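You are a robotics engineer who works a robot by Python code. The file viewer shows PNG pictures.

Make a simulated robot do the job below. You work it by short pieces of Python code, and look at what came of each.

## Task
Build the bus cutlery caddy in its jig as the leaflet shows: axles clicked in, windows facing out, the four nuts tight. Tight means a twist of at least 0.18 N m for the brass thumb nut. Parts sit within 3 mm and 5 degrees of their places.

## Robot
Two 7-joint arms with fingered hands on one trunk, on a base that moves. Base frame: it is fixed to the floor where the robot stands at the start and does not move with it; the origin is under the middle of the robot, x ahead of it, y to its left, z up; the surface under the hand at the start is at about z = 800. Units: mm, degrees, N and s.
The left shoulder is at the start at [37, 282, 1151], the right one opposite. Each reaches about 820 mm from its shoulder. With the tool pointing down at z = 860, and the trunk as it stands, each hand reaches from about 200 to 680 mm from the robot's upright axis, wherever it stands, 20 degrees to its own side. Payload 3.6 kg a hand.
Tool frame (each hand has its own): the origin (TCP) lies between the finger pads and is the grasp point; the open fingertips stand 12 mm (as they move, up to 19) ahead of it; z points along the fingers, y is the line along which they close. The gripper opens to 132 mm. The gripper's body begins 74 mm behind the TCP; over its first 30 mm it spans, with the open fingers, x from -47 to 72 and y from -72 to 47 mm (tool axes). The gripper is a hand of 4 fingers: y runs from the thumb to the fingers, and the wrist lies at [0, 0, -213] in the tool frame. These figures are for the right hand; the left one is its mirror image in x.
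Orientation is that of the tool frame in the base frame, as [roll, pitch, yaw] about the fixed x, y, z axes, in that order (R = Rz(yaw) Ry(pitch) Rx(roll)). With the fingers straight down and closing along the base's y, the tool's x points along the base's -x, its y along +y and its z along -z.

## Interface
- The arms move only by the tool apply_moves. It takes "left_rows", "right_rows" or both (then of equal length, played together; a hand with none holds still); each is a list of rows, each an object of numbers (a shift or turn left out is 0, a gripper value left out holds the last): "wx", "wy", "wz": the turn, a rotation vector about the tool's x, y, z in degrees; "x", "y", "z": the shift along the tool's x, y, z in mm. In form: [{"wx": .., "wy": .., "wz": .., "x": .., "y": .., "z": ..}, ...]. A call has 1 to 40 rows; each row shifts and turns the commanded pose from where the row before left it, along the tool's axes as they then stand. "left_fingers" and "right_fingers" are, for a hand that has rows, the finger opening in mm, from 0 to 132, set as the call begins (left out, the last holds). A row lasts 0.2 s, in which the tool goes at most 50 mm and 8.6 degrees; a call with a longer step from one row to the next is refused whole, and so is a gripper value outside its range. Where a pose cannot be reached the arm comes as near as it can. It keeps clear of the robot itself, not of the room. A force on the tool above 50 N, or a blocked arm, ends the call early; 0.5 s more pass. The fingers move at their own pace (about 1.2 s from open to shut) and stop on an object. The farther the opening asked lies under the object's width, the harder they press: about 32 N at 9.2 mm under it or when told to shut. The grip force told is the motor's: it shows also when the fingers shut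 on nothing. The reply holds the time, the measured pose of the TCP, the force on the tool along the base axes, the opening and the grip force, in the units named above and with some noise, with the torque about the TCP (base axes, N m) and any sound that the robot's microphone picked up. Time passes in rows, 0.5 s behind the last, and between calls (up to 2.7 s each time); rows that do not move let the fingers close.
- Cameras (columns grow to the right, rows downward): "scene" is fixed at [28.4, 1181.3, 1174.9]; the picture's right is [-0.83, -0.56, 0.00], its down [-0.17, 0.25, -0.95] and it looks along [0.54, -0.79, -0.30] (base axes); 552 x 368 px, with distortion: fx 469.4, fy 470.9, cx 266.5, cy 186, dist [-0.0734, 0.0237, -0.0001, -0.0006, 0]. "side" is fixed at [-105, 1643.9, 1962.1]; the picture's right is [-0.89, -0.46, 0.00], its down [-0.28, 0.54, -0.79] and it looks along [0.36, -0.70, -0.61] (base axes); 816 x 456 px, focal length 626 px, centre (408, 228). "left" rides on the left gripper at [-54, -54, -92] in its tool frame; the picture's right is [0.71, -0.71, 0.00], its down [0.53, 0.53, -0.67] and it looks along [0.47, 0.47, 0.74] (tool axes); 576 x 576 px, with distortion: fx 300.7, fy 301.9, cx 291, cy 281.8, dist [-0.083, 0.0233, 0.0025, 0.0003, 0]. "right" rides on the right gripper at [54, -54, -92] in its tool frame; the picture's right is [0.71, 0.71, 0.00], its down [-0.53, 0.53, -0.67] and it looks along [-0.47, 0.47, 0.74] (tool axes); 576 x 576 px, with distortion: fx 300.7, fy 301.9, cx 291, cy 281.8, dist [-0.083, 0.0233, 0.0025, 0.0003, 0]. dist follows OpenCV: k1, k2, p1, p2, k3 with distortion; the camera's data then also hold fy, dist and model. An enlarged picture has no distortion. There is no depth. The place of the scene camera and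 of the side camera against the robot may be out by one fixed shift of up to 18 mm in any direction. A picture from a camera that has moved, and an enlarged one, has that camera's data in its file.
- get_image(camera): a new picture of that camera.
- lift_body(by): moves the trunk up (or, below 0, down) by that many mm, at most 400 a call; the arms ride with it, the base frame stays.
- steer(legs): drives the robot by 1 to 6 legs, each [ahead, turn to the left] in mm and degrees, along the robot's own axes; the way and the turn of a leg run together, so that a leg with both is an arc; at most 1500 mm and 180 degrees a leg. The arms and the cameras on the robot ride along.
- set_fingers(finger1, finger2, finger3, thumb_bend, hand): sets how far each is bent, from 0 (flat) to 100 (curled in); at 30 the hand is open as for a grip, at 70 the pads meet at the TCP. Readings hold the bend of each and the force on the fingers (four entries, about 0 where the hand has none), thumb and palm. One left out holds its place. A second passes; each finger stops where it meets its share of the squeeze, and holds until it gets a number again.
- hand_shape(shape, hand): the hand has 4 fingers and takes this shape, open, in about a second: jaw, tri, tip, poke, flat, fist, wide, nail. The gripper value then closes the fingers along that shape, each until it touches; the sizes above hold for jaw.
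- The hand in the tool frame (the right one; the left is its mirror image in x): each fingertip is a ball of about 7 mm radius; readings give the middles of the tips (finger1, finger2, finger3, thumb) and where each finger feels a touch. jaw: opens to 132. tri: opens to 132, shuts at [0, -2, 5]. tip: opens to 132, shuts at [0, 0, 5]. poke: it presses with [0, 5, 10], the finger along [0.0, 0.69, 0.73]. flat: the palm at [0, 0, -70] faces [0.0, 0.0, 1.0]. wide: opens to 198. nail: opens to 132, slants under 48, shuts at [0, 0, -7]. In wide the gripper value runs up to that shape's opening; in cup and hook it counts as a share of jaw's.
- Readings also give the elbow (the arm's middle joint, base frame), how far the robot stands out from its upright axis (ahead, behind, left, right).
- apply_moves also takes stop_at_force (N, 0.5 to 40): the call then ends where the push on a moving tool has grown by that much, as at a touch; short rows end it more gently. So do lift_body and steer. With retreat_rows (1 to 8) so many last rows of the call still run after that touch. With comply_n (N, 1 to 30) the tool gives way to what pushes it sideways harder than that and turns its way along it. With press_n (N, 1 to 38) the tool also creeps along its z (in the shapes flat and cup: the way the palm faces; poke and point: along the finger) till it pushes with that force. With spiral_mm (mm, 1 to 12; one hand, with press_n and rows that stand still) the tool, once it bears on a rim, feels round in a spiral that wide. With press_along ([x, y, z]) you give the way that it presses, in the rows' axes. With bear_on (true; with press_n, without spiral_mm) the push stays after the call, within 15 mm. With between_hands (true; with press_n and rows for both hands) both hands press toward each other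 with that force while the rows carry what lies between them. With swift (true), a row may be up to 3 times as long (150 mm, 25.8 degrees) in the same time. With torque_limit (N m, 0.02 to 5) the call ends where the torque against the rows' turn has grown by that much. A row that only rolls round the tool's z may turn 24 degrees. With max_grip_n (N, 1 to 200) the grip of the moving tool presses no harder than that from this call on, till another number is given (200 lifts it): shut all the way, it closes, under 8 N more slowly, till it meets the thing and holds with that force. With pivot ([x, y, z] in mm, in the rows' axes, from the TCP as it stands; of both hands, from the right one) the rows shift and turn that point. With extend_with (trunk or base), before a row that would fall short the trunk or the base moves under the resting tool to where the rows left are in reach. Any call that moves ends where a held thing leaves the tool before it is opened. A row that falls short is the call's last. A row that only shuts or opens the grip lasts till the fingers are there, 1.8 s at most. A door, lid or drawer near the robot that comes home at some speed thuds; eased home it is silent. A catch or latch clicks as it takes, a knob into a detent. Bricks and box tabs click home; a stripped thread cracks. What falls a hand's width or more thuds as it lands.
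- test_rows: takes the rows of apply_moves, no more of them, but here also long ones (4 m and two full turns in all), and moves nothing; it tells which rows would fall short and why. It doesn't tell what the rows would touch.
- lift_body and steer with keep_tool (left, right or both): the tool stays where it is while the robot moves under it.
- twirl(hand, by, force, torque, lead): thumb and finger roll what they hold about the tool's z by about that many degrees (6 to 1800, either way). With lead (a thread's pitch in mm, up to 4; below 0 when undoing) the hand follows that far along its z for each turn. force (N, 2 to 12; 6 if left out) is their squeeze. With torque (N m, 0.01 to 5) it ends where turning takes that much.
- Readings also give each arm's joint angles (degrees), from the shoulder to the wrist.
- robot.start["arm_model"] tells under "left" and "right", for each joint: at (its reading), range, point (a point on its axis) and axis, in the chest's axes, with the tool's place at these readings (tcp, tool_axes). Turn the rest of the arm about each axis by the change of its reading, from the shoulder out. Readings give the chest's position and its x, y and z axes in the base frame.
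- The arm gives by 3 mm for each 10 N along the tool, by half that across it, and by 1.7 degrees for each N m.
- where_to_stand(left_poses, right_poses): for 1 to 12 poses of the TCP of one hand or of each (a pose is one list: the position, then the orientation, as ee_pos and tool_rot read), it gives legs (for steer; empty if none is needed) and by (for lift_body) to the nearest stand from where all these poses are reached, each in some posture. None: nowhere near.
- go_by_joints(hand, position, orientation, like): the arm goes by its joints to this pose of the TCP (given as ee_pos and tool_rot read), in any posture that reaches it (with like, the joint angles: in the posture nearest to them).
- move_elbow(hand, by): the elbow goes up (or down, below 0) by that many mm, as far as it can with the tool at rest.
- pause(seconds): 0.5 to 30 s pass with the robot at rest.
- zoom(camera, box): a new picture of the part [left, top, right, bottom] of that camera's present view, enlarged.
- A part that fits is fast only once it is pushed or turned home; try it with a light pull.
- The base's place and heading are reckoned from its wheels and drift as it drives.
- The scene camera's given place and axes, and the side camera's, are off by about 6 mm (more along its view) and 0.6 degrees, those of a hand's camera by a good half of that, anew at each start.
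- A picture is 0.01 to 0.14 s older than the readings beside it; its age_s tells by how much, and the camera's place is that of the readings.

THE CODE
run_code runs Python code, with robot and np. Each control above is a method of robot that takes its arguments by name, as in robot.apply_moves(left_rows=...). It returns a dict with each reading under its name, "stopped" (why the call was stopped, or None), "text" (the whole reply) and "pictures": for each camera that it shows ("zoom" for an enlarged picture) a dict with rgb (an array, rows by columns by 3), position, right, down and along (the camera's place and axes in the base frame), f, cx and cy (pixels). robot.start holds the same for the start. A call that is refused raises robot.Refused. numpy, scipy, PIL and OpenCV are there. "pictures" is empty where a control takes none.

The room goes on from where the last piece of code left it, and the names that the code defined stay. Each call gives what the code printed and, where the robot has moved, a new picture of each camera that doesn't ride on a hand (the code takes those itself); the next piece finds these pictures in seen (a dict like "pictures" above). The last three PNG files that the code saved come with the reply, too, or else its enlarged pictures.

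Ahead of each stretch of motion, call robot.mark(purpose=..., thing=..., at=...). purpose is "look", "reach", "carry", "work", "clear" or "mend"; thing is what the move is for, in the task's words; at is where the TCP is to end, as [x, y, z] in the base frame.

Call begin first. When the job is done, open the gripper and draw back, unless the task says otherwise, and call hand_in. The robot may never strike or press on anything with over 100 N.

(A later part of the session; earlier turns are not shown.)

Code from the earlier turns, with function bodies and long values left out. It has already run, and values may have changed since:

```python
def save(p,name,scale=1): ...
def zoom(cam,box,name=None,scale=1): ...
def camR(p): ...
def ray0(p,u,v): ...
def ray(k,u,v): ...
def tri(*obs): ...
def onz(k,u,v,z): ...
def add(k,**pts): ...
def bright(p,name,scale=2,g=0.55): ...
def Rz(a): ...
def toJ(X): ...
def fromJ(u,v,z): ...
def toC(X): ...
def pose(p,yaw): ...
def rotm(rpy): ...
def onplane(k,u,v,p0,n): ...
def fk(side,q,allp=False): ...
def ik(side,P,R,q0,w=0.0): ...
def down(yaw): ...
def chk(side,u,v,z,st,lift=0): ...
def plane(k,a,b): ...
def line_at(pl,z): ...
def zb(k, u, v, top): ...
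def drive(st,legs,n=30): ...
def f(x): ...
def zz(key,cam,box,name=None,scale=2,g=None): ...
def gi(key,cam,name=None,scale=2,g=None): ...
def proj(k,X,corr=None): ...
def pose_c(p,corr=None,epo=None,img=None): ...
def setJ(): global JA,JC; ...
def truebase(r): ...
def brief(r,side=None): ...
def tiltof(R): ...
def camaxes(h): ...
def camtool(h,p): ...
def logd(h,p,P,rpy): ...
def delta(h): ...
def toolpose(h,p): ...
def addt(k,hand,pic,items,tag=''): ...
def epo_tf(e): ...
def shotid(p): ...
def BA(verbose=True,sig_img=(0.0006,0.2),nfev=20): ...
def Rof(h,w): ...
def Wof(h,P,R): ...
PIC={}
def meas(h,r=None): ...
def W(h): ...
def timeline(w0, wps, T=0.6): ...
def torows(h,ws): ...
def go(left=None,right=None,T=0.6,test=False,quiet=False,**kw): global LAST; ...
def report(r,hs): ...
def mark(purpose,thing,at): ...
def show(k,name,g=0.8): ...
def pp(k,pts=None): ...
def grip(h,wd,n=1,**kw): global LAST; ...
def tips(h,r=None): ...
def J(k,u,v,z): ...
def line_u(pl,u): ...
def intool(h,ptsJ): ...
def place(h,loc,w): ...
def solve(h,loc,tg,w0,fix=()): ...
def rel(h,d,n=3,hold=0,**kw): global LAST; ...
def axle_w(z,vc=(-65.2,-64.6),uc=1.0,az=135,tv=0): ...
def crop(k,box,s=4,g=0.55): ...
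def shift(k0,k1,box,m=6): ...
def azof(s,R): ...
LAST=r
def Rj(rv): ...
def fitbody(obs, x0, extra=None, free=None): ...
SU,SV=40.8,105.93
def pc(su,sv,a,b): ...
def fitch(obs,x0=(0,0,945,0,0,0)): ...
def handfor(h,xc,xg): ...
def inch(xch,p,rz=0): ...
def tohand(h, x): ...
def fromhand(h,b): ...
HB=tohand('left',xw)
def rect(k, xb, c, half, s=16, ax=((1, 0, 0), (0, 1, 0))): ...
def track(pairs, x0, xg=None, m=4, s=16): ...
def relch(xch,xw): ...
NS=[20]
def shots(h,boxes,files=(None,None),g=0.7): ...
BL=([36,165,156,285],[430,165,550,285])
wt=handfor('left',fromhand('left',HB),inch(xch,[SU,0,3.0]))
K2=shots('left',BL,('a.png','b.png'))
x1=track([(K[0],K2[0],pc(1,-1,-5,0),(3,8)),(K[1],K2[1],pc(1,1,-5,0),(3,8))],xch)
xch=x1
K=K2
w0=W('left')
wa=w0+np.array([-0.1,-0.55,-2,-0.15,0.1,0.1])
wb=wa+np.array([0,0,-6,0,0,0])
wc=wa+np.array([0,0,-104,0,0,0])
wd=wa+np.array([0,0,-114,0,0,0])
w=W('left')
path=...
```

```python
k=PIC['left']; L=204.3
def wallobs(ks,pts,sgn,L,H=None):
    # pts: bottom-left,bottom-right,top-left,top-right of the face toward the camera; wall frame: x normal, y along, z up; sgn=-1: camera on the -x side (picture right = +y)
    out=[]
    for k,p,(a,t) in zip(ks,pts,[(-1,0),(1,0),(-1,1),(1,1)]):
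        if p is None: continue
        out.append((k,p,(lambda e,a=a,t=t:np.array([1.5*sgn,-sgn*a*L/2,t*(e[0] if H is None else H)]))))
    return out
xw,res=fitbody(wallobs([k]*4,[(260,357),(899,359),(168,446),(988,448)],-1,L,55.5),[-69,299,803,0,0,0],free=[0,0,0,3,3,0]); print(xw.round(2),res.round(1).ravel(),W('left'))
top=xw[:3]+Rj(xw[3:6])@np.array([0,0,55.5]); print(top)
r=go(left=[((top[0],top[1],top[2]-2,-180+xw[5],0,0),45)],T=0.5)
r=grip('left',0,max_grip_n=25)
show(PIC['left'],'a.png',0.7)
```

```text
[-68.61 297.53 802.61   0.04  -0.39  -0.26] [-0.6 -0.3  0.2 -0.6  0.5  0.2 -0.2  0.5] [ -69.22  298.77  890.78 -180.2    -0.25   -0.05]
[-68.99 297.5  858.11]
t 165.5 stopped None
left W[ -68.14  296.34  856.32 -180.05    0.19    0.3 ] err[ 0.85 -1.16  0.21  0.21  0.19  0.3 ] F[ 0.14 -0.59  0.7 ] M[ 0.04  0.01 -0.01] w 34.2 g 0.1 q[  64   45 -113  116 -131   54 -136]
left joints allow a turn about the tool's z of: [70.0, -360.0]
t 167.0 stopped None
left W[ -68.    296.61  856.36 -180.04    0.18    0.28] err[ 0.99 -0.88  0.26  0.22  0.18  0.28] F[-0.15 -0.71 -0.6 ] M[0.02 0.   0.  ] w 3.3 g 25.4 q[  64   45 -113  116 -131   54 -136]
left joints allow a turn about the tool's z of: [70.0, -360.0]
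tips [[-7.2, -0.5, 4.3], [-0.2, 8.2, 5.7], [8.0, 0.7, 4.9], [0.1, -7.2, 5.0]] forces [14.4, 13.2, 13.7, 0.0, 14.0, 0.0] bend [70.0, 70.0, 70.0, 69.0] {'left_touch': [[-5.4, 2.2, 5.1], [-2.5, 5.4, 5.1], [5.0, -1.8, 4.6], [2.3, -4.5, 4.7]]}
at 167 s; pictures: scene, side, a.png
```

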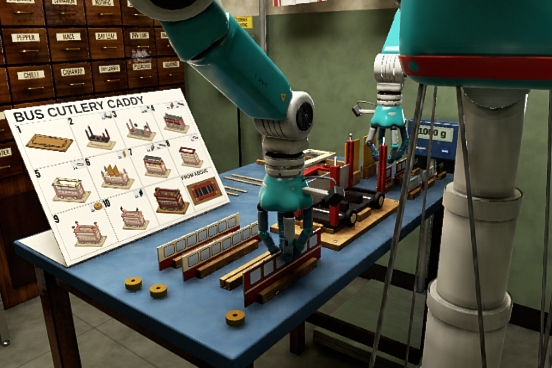

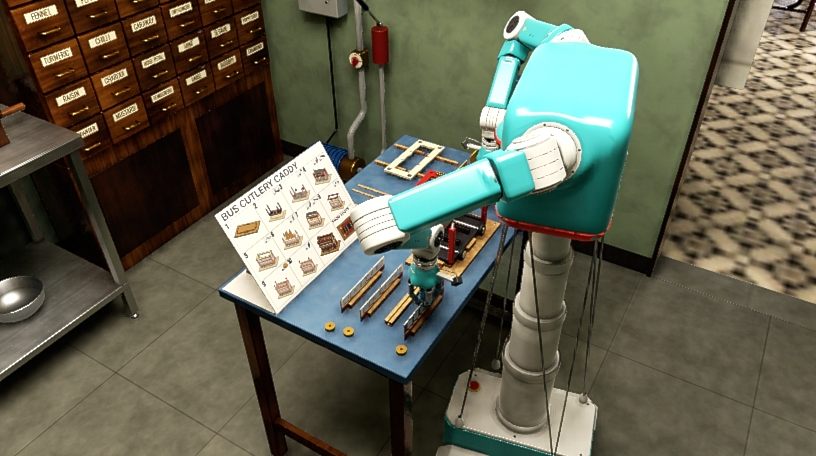

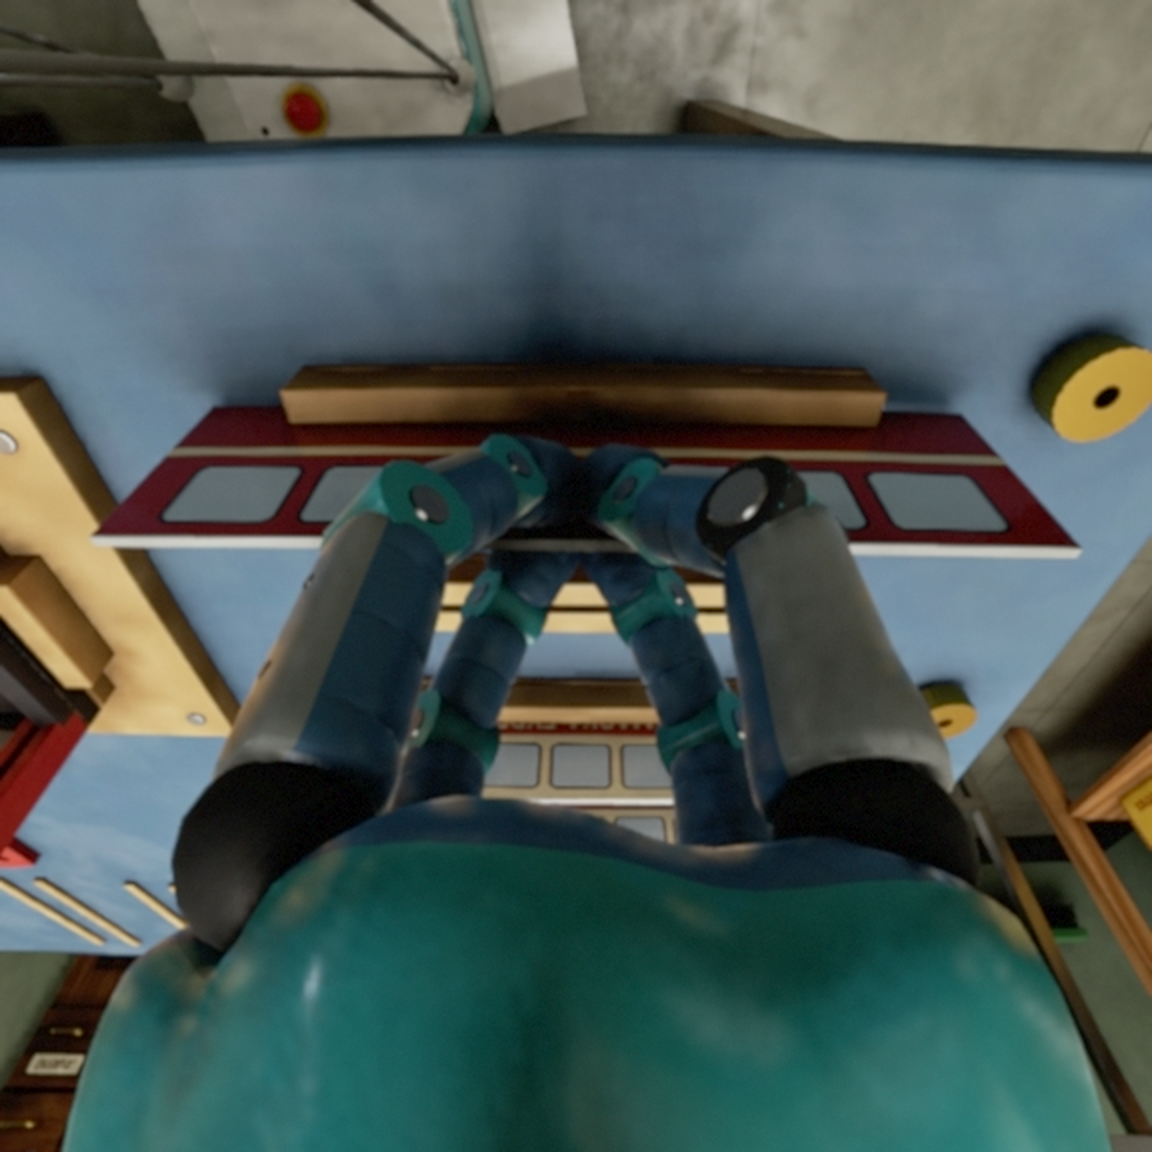

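```python
wl=W('left')
path=[((wl[0],wl[1],885,wl[3],wl[4],wl[5]),60),((-62,285,1034,-180),150),((-40.3,30,1034,-180),170),((-40.3,-1.5,1021.5,-180),60)]
go(left=path,test=True)
print(LAST['text'][-900:])
```

```text
21 rows
every row is in reach
left fingertips at the last pose, as now bent (base frame): [[407.0, 323.0, 1016.0], [418.0, 321.0, 1016.0], [419.0, 332.0, 1016.0], [408.0, 332.0, 1016.0]]
, 54.2, -136.5]
left_elbow: [396.7, 850.4, 1252.1]
right_ee_pos: [443.8, 95.0, 893.0]
right_tool_rot: [179.8, -0.2, -48.8]
right_contact_force: [0.2, -0.1, 0.8]
right_mean force: [0.02, -0.05, -0.04]
right_moment: [0.0, 0.03, 0.04]
right_grip_width: 33.1
right_grasp_force: 0.1
right_shape: jaw
right_bend: [60.0, 60.0, 60.0, 60.0]
right_finger forces: [0.1, 0.0, 0.0, 0.0, 0.0, 0.1]
right_fingertips: [[22.7, 0.1, 4.7], [-0.3, 23.7, 4.8], [-23.2, 0.0, 5.4], [-0.6, -22.0, 5.4]]
right_joint angles: [55.5, 70.4, -108.1, 129.7, 43.2, -54.9, -125.1]
right_elbow: [442.9, -127.9, 1291.0]
left joints allow a turn about the tool's z of: [70.0, -360.0]
trunk travel left (down, up): [-611.0, 65.0]
robot x, y, heading: [167.7, 376.6, 8.8]
stands out: [363.0, 258.0, 512.0, 615.0]
chest position: [167.3, 376.7, 1333.4]
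chest axes: [[0.9894, 0.1454, -0.0018], [-0.1454, 0.9894, 0.0], [0.0018, 0.0003, 1.0]]
at 167 s; pictures: scene, side
```

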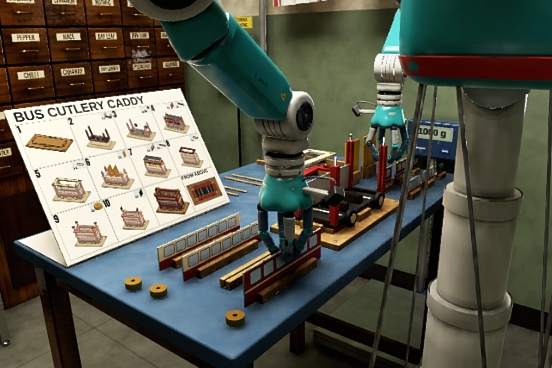

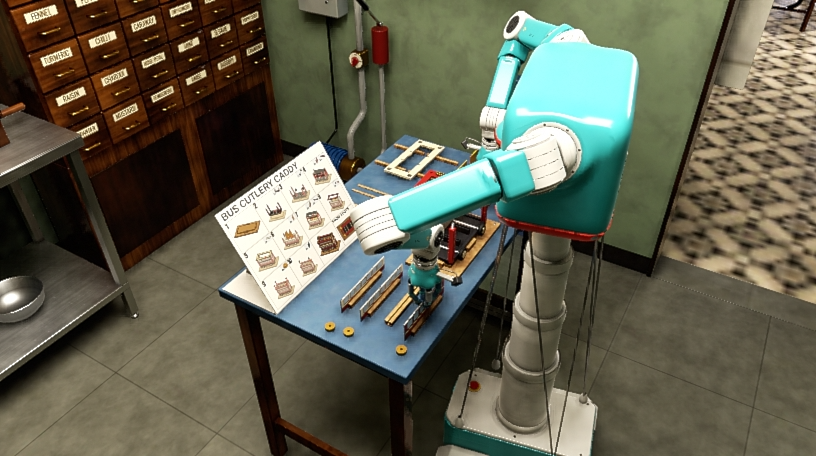

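```python
mark('carry','second lower long wall',(-40.3,-1.5,889))
r=go(left=path)
K=shots('left',BL,('a.png','b.png'))
```

```text
t 171.6 stopped None
left W[ -41.18   -0.43 1021.59 -180.04    0.15   -0.12] err[-0.88  1.07  0.09 -0.04  0.15 -0.12] F[-0.05  0.7  -1.8 ] M[-0.02  0.03 -0.02] w 3.2 g 25.0 q[  90    2  -91  101  -98   74 -120]
left joints allow a turn about the tool's z of: [50.0, -310.0]
at 172 s; pictures: scene, side, a.png, b.png
```

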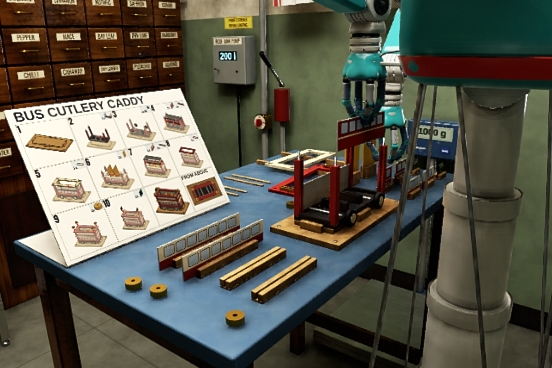

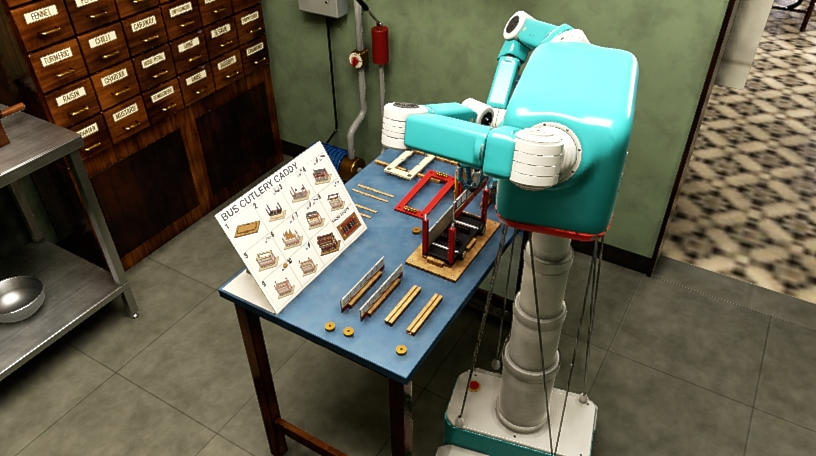

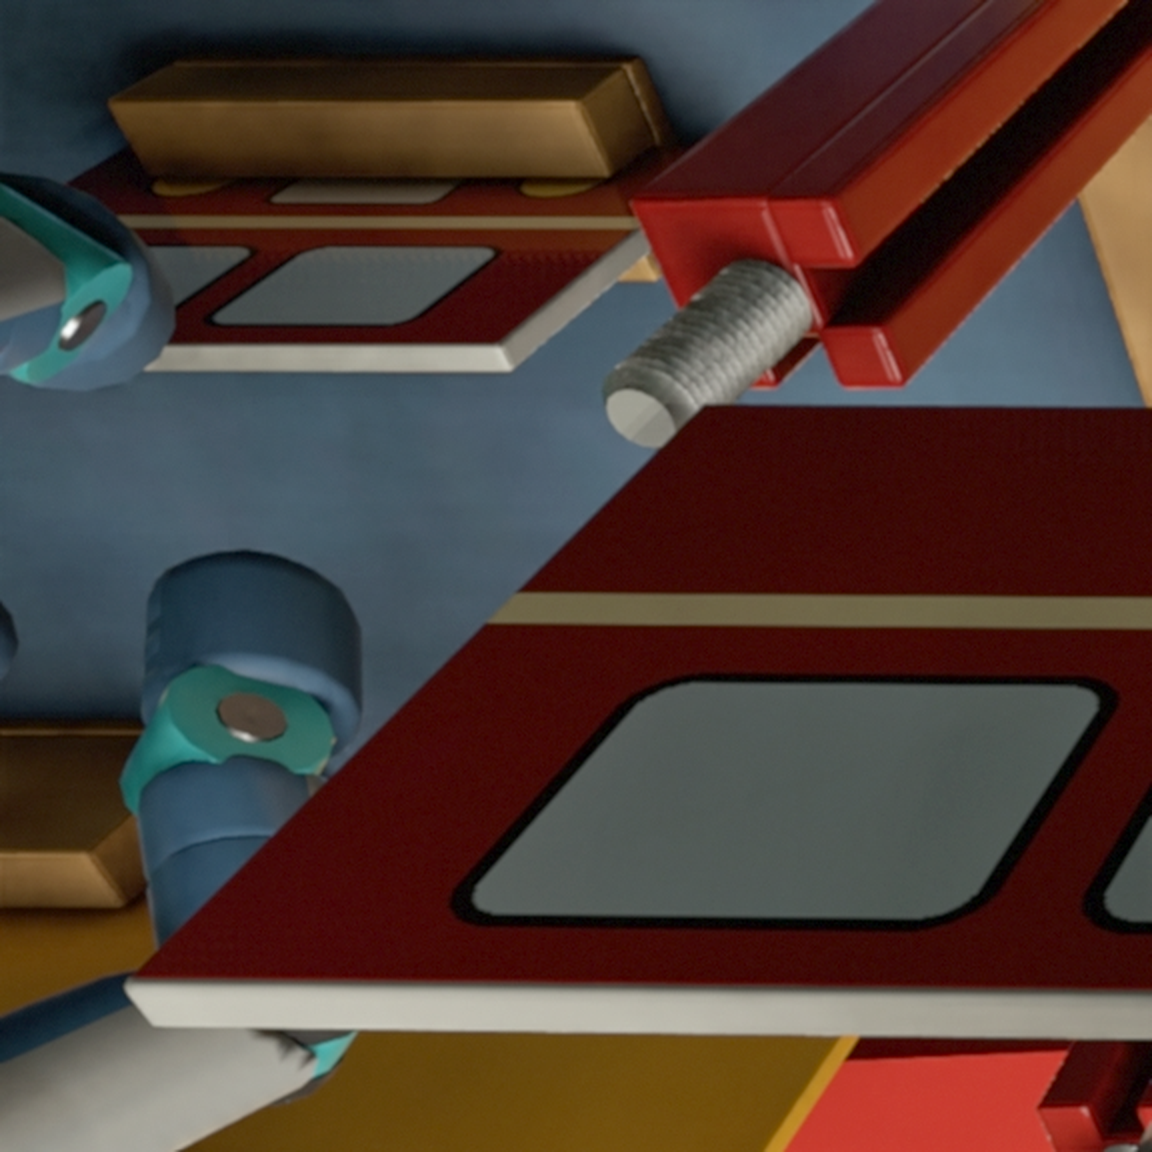

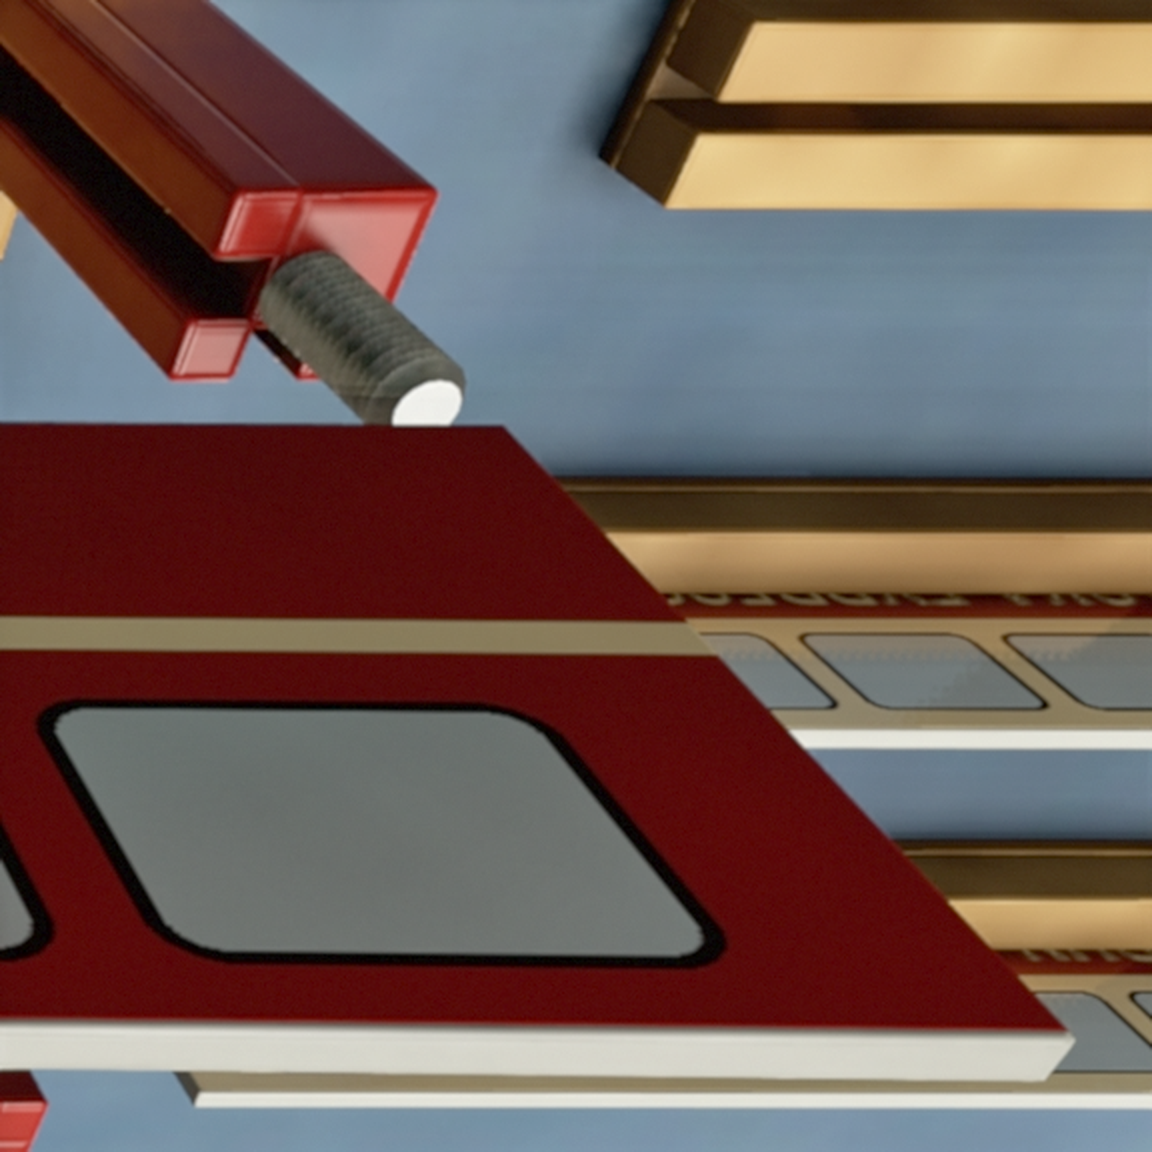

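```python
a,b=K
xch=fitch([(a,(633,200),pc(-1,-1,-6.8,-6.8)),(a,(836,199),pc(-1,-1,-6.8,6.8)),(a,(858,265),pc(-1,-1,-2.25,6.8)),(a,(886,326),pc(-1,-1,2.25,6.8)),(a,(908,386),pc(-1,-1,6.8,6.8)),(a,(840,387),pc(-1,-1,6.8,2.25)),
 (b,(236,191),pc(-1,1,-6.8,-6.8)),(b,(439,190),pc(-1,1,-6.8,6.8)),(b,(214,258),pc(-1,1,-2.25,-6.8)),(b,(188,319),pc(-1,1,2.25,-6.8)),(b,(168,379),pc(-1,1,6.8,-6.8)),(b,(232,379),pc(-1,1,6.8,-2.25))])
xw,res=fitbody(wallobs([a,b,a,b],[(705,404),(503,425),(122,982),(1078,1037)],-1,L),[-40,0,968,0,0,0],[55.5]); print(xw.round(2),res.round(1).ravel())
print('rel',relch(xch,xw).round(2)); HB=tohand('left',xw)
wt=handfor('left',xw,inch(xch,[-SU,0,20.5])); w0=W('left'); print(wt-w0)
r=go(left=[((wt[0],wt[1],w0[2]-1,*wt[3:]),15),(tuple(wt),15)],T=0.4)
K2=shots('left',BL)
PR=lambda K,K2,su:[(K[0],K2[0],pc(su,-1,-5,0),(3,8)),(K[1],K2[1],pc(su,1,-5,0),(3,8))]
x1=track(PR(K,K2,-1),xch); print('rel',relch(x1,fromhand('left',HB)).round(2))
print(shift(K[0],K2[0],(200,420,300,520)),shift(K[1],K2[1],(320,430,380,500)))
```

```text
chassis [  0.66  -2.16 945.83  -0.    -0.     0.19] res [-0. -0. -2.  0.  1. -1. -2.  0. -0.  1.  4.  0.  1.  0.  1.  1. -1. -2.  1. -0. -1.  1. -1.  1.]
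[-41.69   0.52 970.25   1.54   1.52   0.43  55.56] [ 0.2 -0.2  0.2  0.2 -0.2  0.2 -0.2 -0.2]
rel [-42.34   2.82  24.42   1.54   1.52   0.24]
[ 0.17 -1.44 -3.91 -0.24 -1.52  1.54]
t 172.7 stopped None
left W[ -40.04   -1.43 1017.64 -180.15   -1.01    1.45] err[ 0.97  0.44 -0.04  0.13  0.36  0.03] F[-0.41  0.17 -1.2 ] M[ 0.   -0.01  0.02] w 3.2 g 25.1 q[  89    3  -92  102 -100   72 -119]
left joints allow a turn about the tool's z of: [50.0, -310.0]
chassis [  0.86  -1.55 945.93  -0.    -0.     0.09] match [0.89, 0.99]
rel [-40.37  -0.27  20.36  -0.04   0.36   0.23]
[0.25 1.12 1.  ] [ 0.38 -1.12  1.  ]
at 173 s; pictures: scene, side, 393_zoom.png, 394_zoom.png
```

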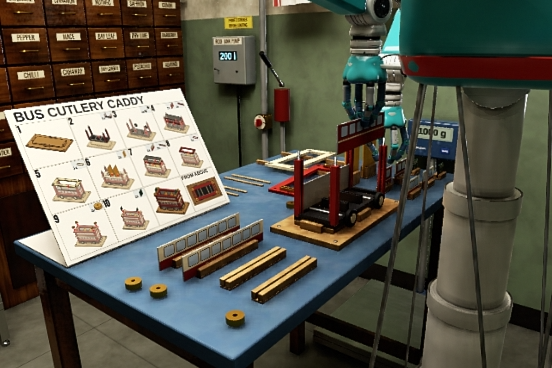

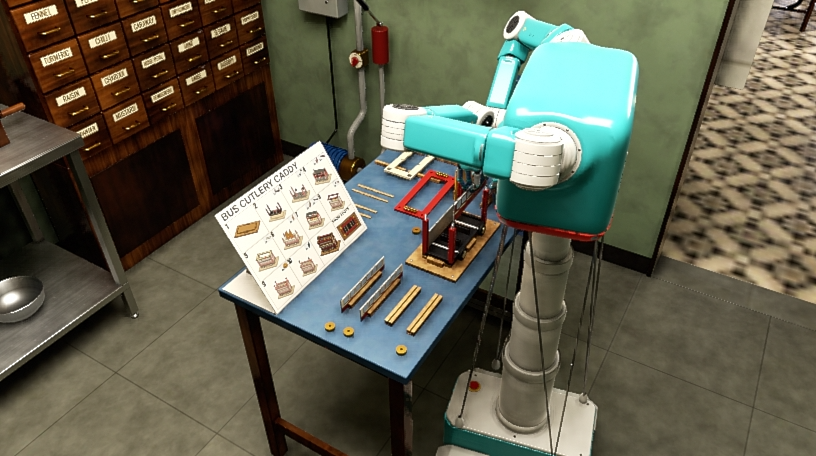

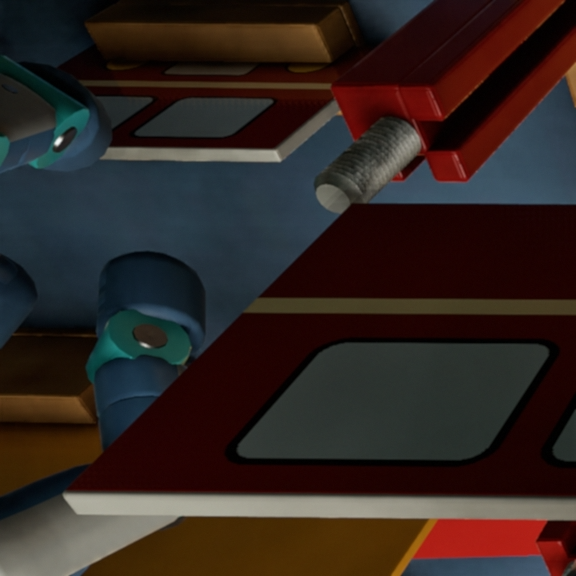

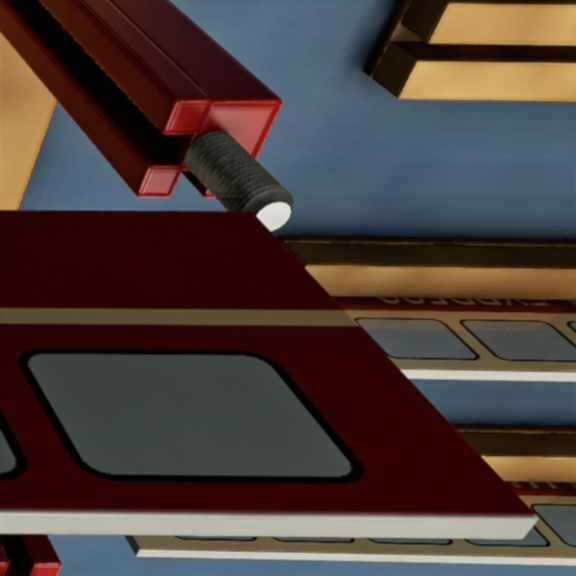

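```python
xch=x1; K=K2
def lower(h,goal,rz=0,v=22,f=2.5):
    wt=handfor(h,fromhand(h,HB),inch(xch,goal,rz)); w0=W(h); print('move',(wt-w0).round(2))
    return go(**{h:[((wt[0],wt[1],w0[2]-min(3,(w0[2]-wt[2])/2),*wt[3:]),15),(tuple(wt),v)]},T=0.4,stop_at_force=f)
def slide(h,goal,depth,rz=0,f=3,extra=5):
    # from just over the mouths down by depth (body origin ends at z=-depth in the chassis frame)
    wt=handfor(h,fromhand(h,HB),inch(xch,goal,rz)); w0=W(h); print('move',(wt-w0).round(2))
    dz=lambda z:tuple(wt+np.array([0,0,z-goal[2],0,0,0]))
    return go(**{h:[(tuple(wt),8),(dz(-5),12),(dz(-depth+4),25),(dz(-depth-extra),10)]},T=0.4,stop_at_force=f)
r=lower('left',[-SU,0,3.0])
K2=shots('left',BL,('a.png','b.png'))
xch=track(PR(K,K2,-1),xch); e=relch(xch,fromhand('left',HB)); print('rel',e.round(2))
print(shift(K[0],K2[0],(200,420,300,520)),shift(K[1],K2[1],(320,430,380,500)))
if not r['stopped'] and abs(e[0]+SU)+abs(e[5])*1.8<0.9 and abs(e[1])<1.0:
    r=slide('left',[-SU,0,1.0],108.5)
    zz('h52','scene',[280,130,392,255],'c.png',2,0.7)
```

```text
move [ -0.76   0.24 -17.36  -0.23  -0.36  -0.03]
t 174.3 stopped None
left W[ -41.23   -0.29 1000.23 -180.63   -1.69    1.52] err[-0.43  0.9  -0.05 -0.25 -0.31  0.1 ] F[ 0.36 -0.88 -0.5 ] M[ 0.01 -0.02 -0.01] w 3.2 g 25.3 q[  88    2  -94  101 -103   71 -119]
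left joints allow a turn about the tool's z of: [50.0, -310.0]
chassis [  0.56  -1.48 945.71  -0.     0.     0.07] match [0.79, 0.95]
rel [-40.65   0.73   3.17  -0.09  -0.32  -0.23]
[0.25 0.5  1.  ] [ 0.25 -0.5   1.  ]
move [ 0.14 -0.81 -2.17  0.23  0.31 -0.1 ]
t 180.6 stopped stopped in row 29 (left hand): the force on the tool changed by as much as was asked; the commanded pose now lies on the row's line, as far along as the tool got
left W[ -40.66   -1.16  888.78 -180.32   -1.52    1.3 ] err[ 0.44 -0.06  5.22  0.08 -0.15 -0.12] F[0.32 1.22 2.2 ] M[ 0.05 -0.05 -0.01] w 3.2 g 24.3 q[  77   -5 -106   87 -111   62 -122]
left joints allow a turn about the tool's z of: [30.0, -230.0]
stopped in row 29 (left hand): the force on the tool changed by as much as was asked; the commanded pose now lies on the row's line, as far along as the tool got
at 181 s; pictures: scene, side, a.png, b.png, c.png
```

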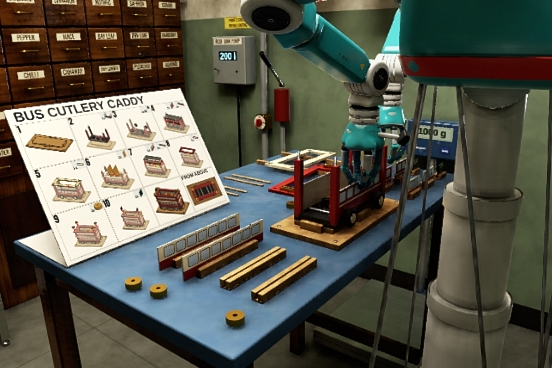

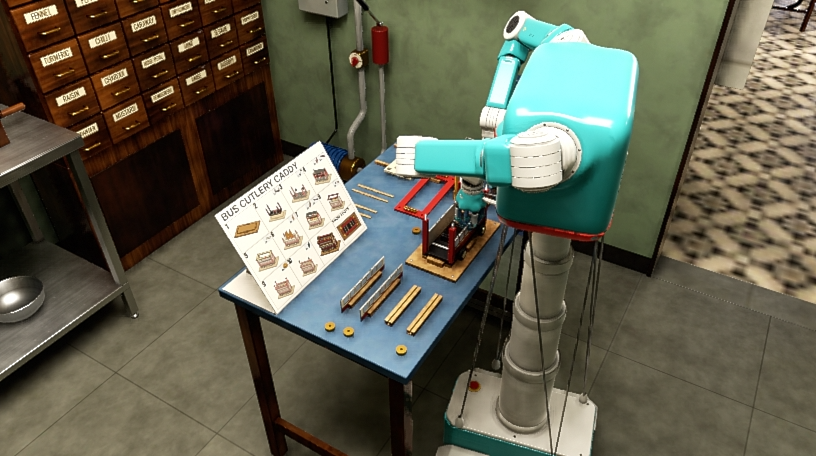

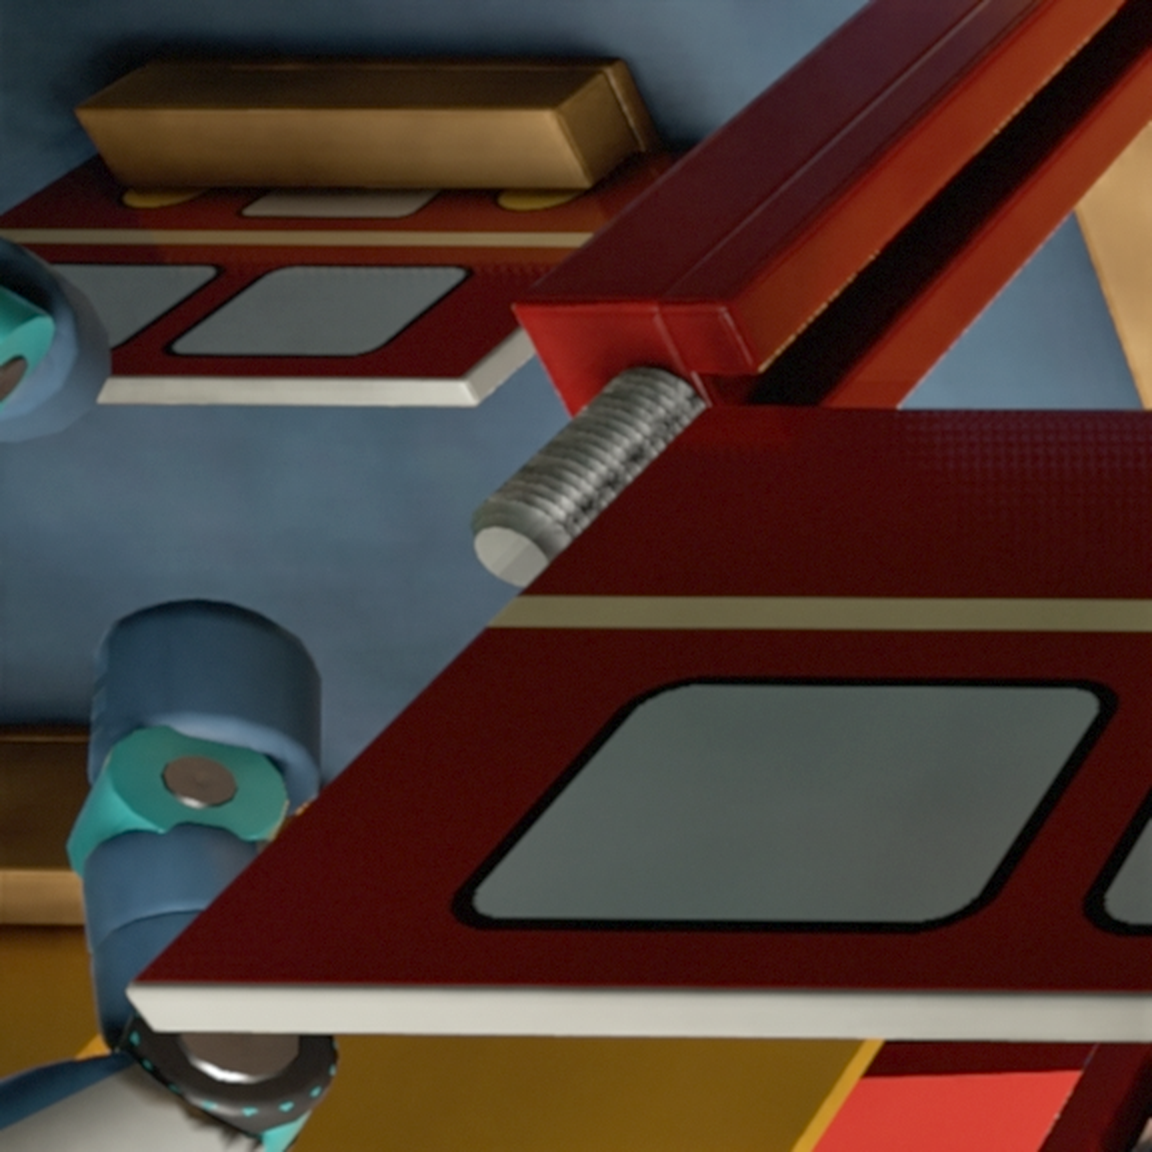

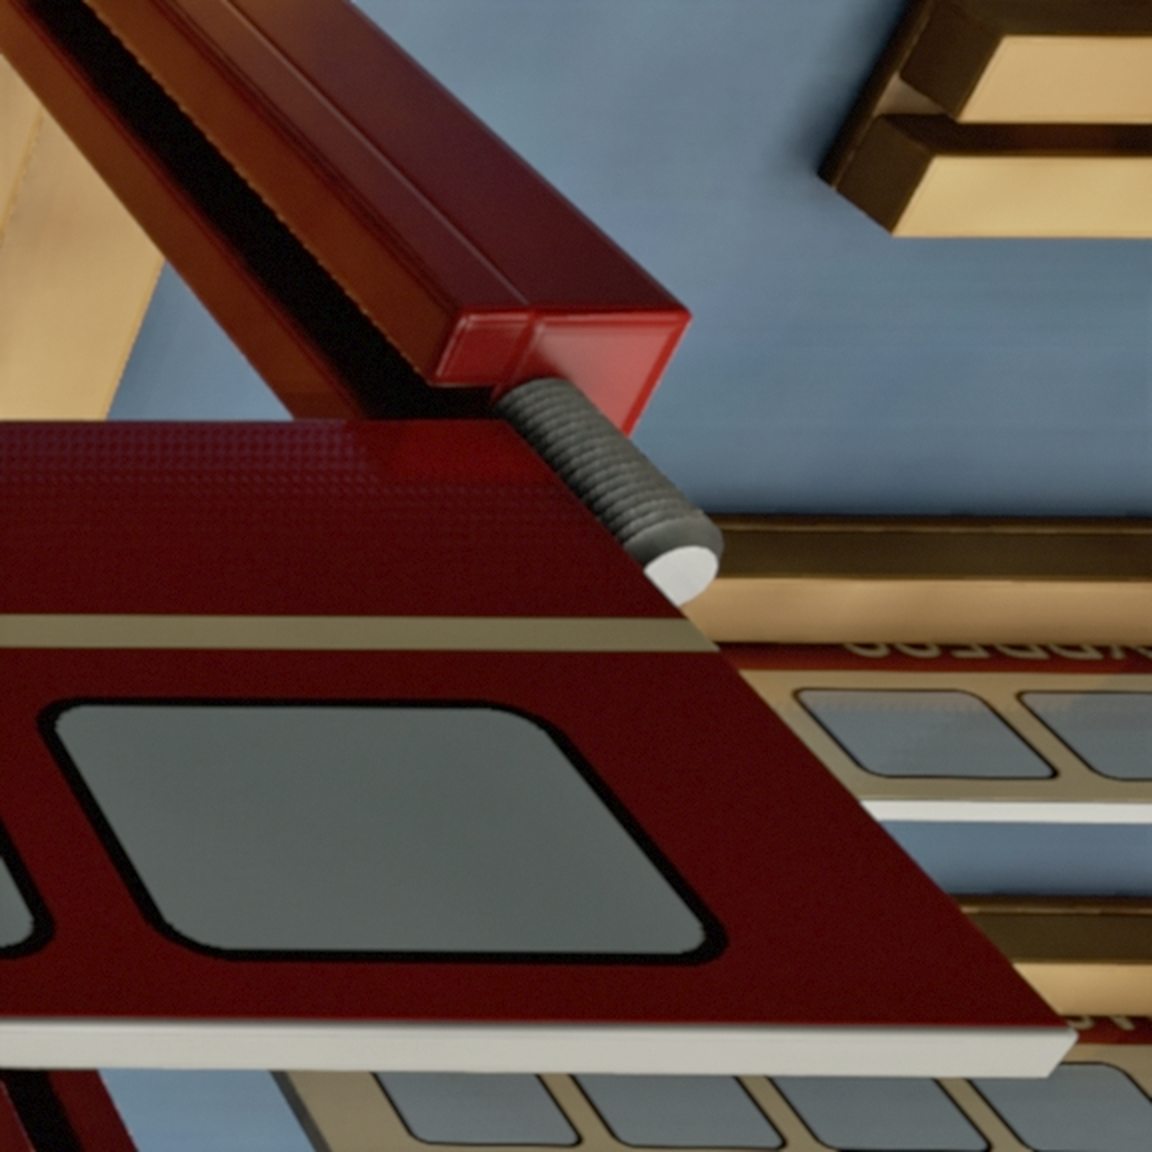

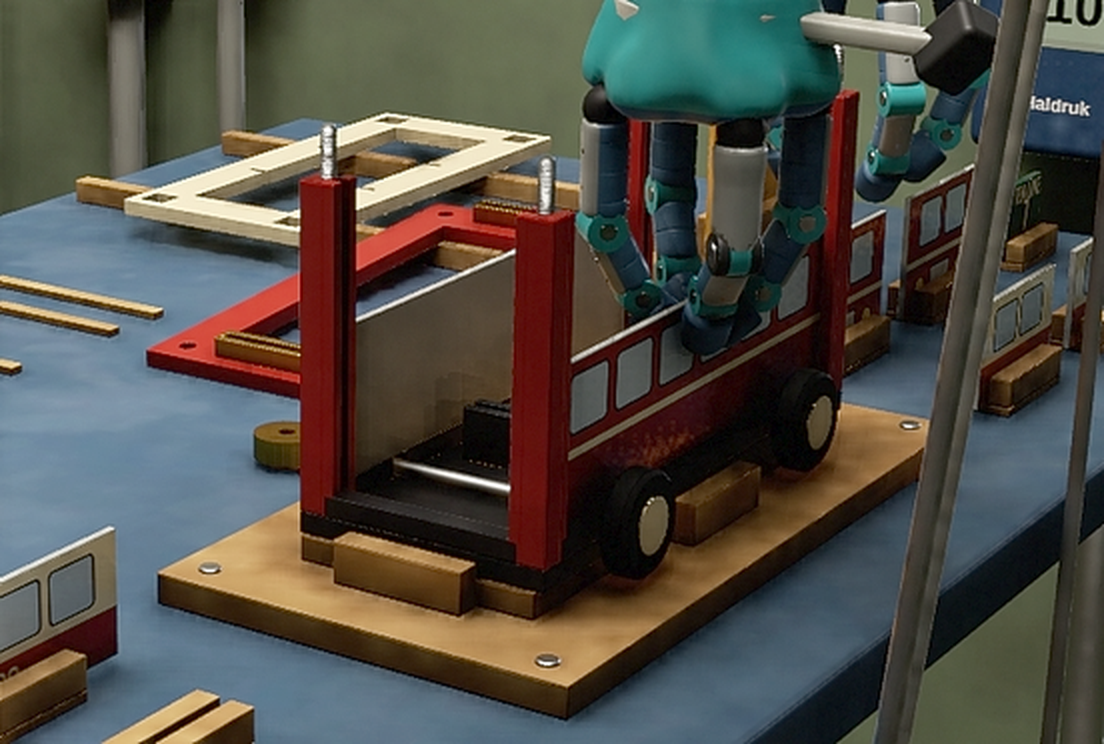

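```python
mark('clear','second lower long wall',(-40,0,1000))
r=grip('left',33)
print(meas('right'))
K=shots('right',([205,150,385,330],[380,130,576,326]),('a.png','b.png'))
```

```text
t 181.7 stopped None
left W[ -42.26   -2.44  887.84 -180.34   -1.54    1.35] err[-1.16 -1.33  4.28  0.05 -0.16 -0.07] F[ 0.26 -0.89  0.2 ] M[0.01 0.05 0.  ] w 34.8 g 0.0 q[  77   -5 -106   87 -111   62 -122]
left joints allow a turn about the tool's z of: [30.0, -230.0]
tips [[-23.0, 0.2, 5.0], [-0.2, 23.5, 5.5], [23.3, -0.1, 4.8], [0.0, -22.8, 5.7]] forces [0.0, 0.0, 0.0, 0.1, 0.0, 0.0] bend [60.0, 60.0, 60.0, 59.0] {}
[   4.44 -230.28  892.43  359.95    0.17    0.23]
at 182 s; pictures: scene, side, a.png, b.png
```

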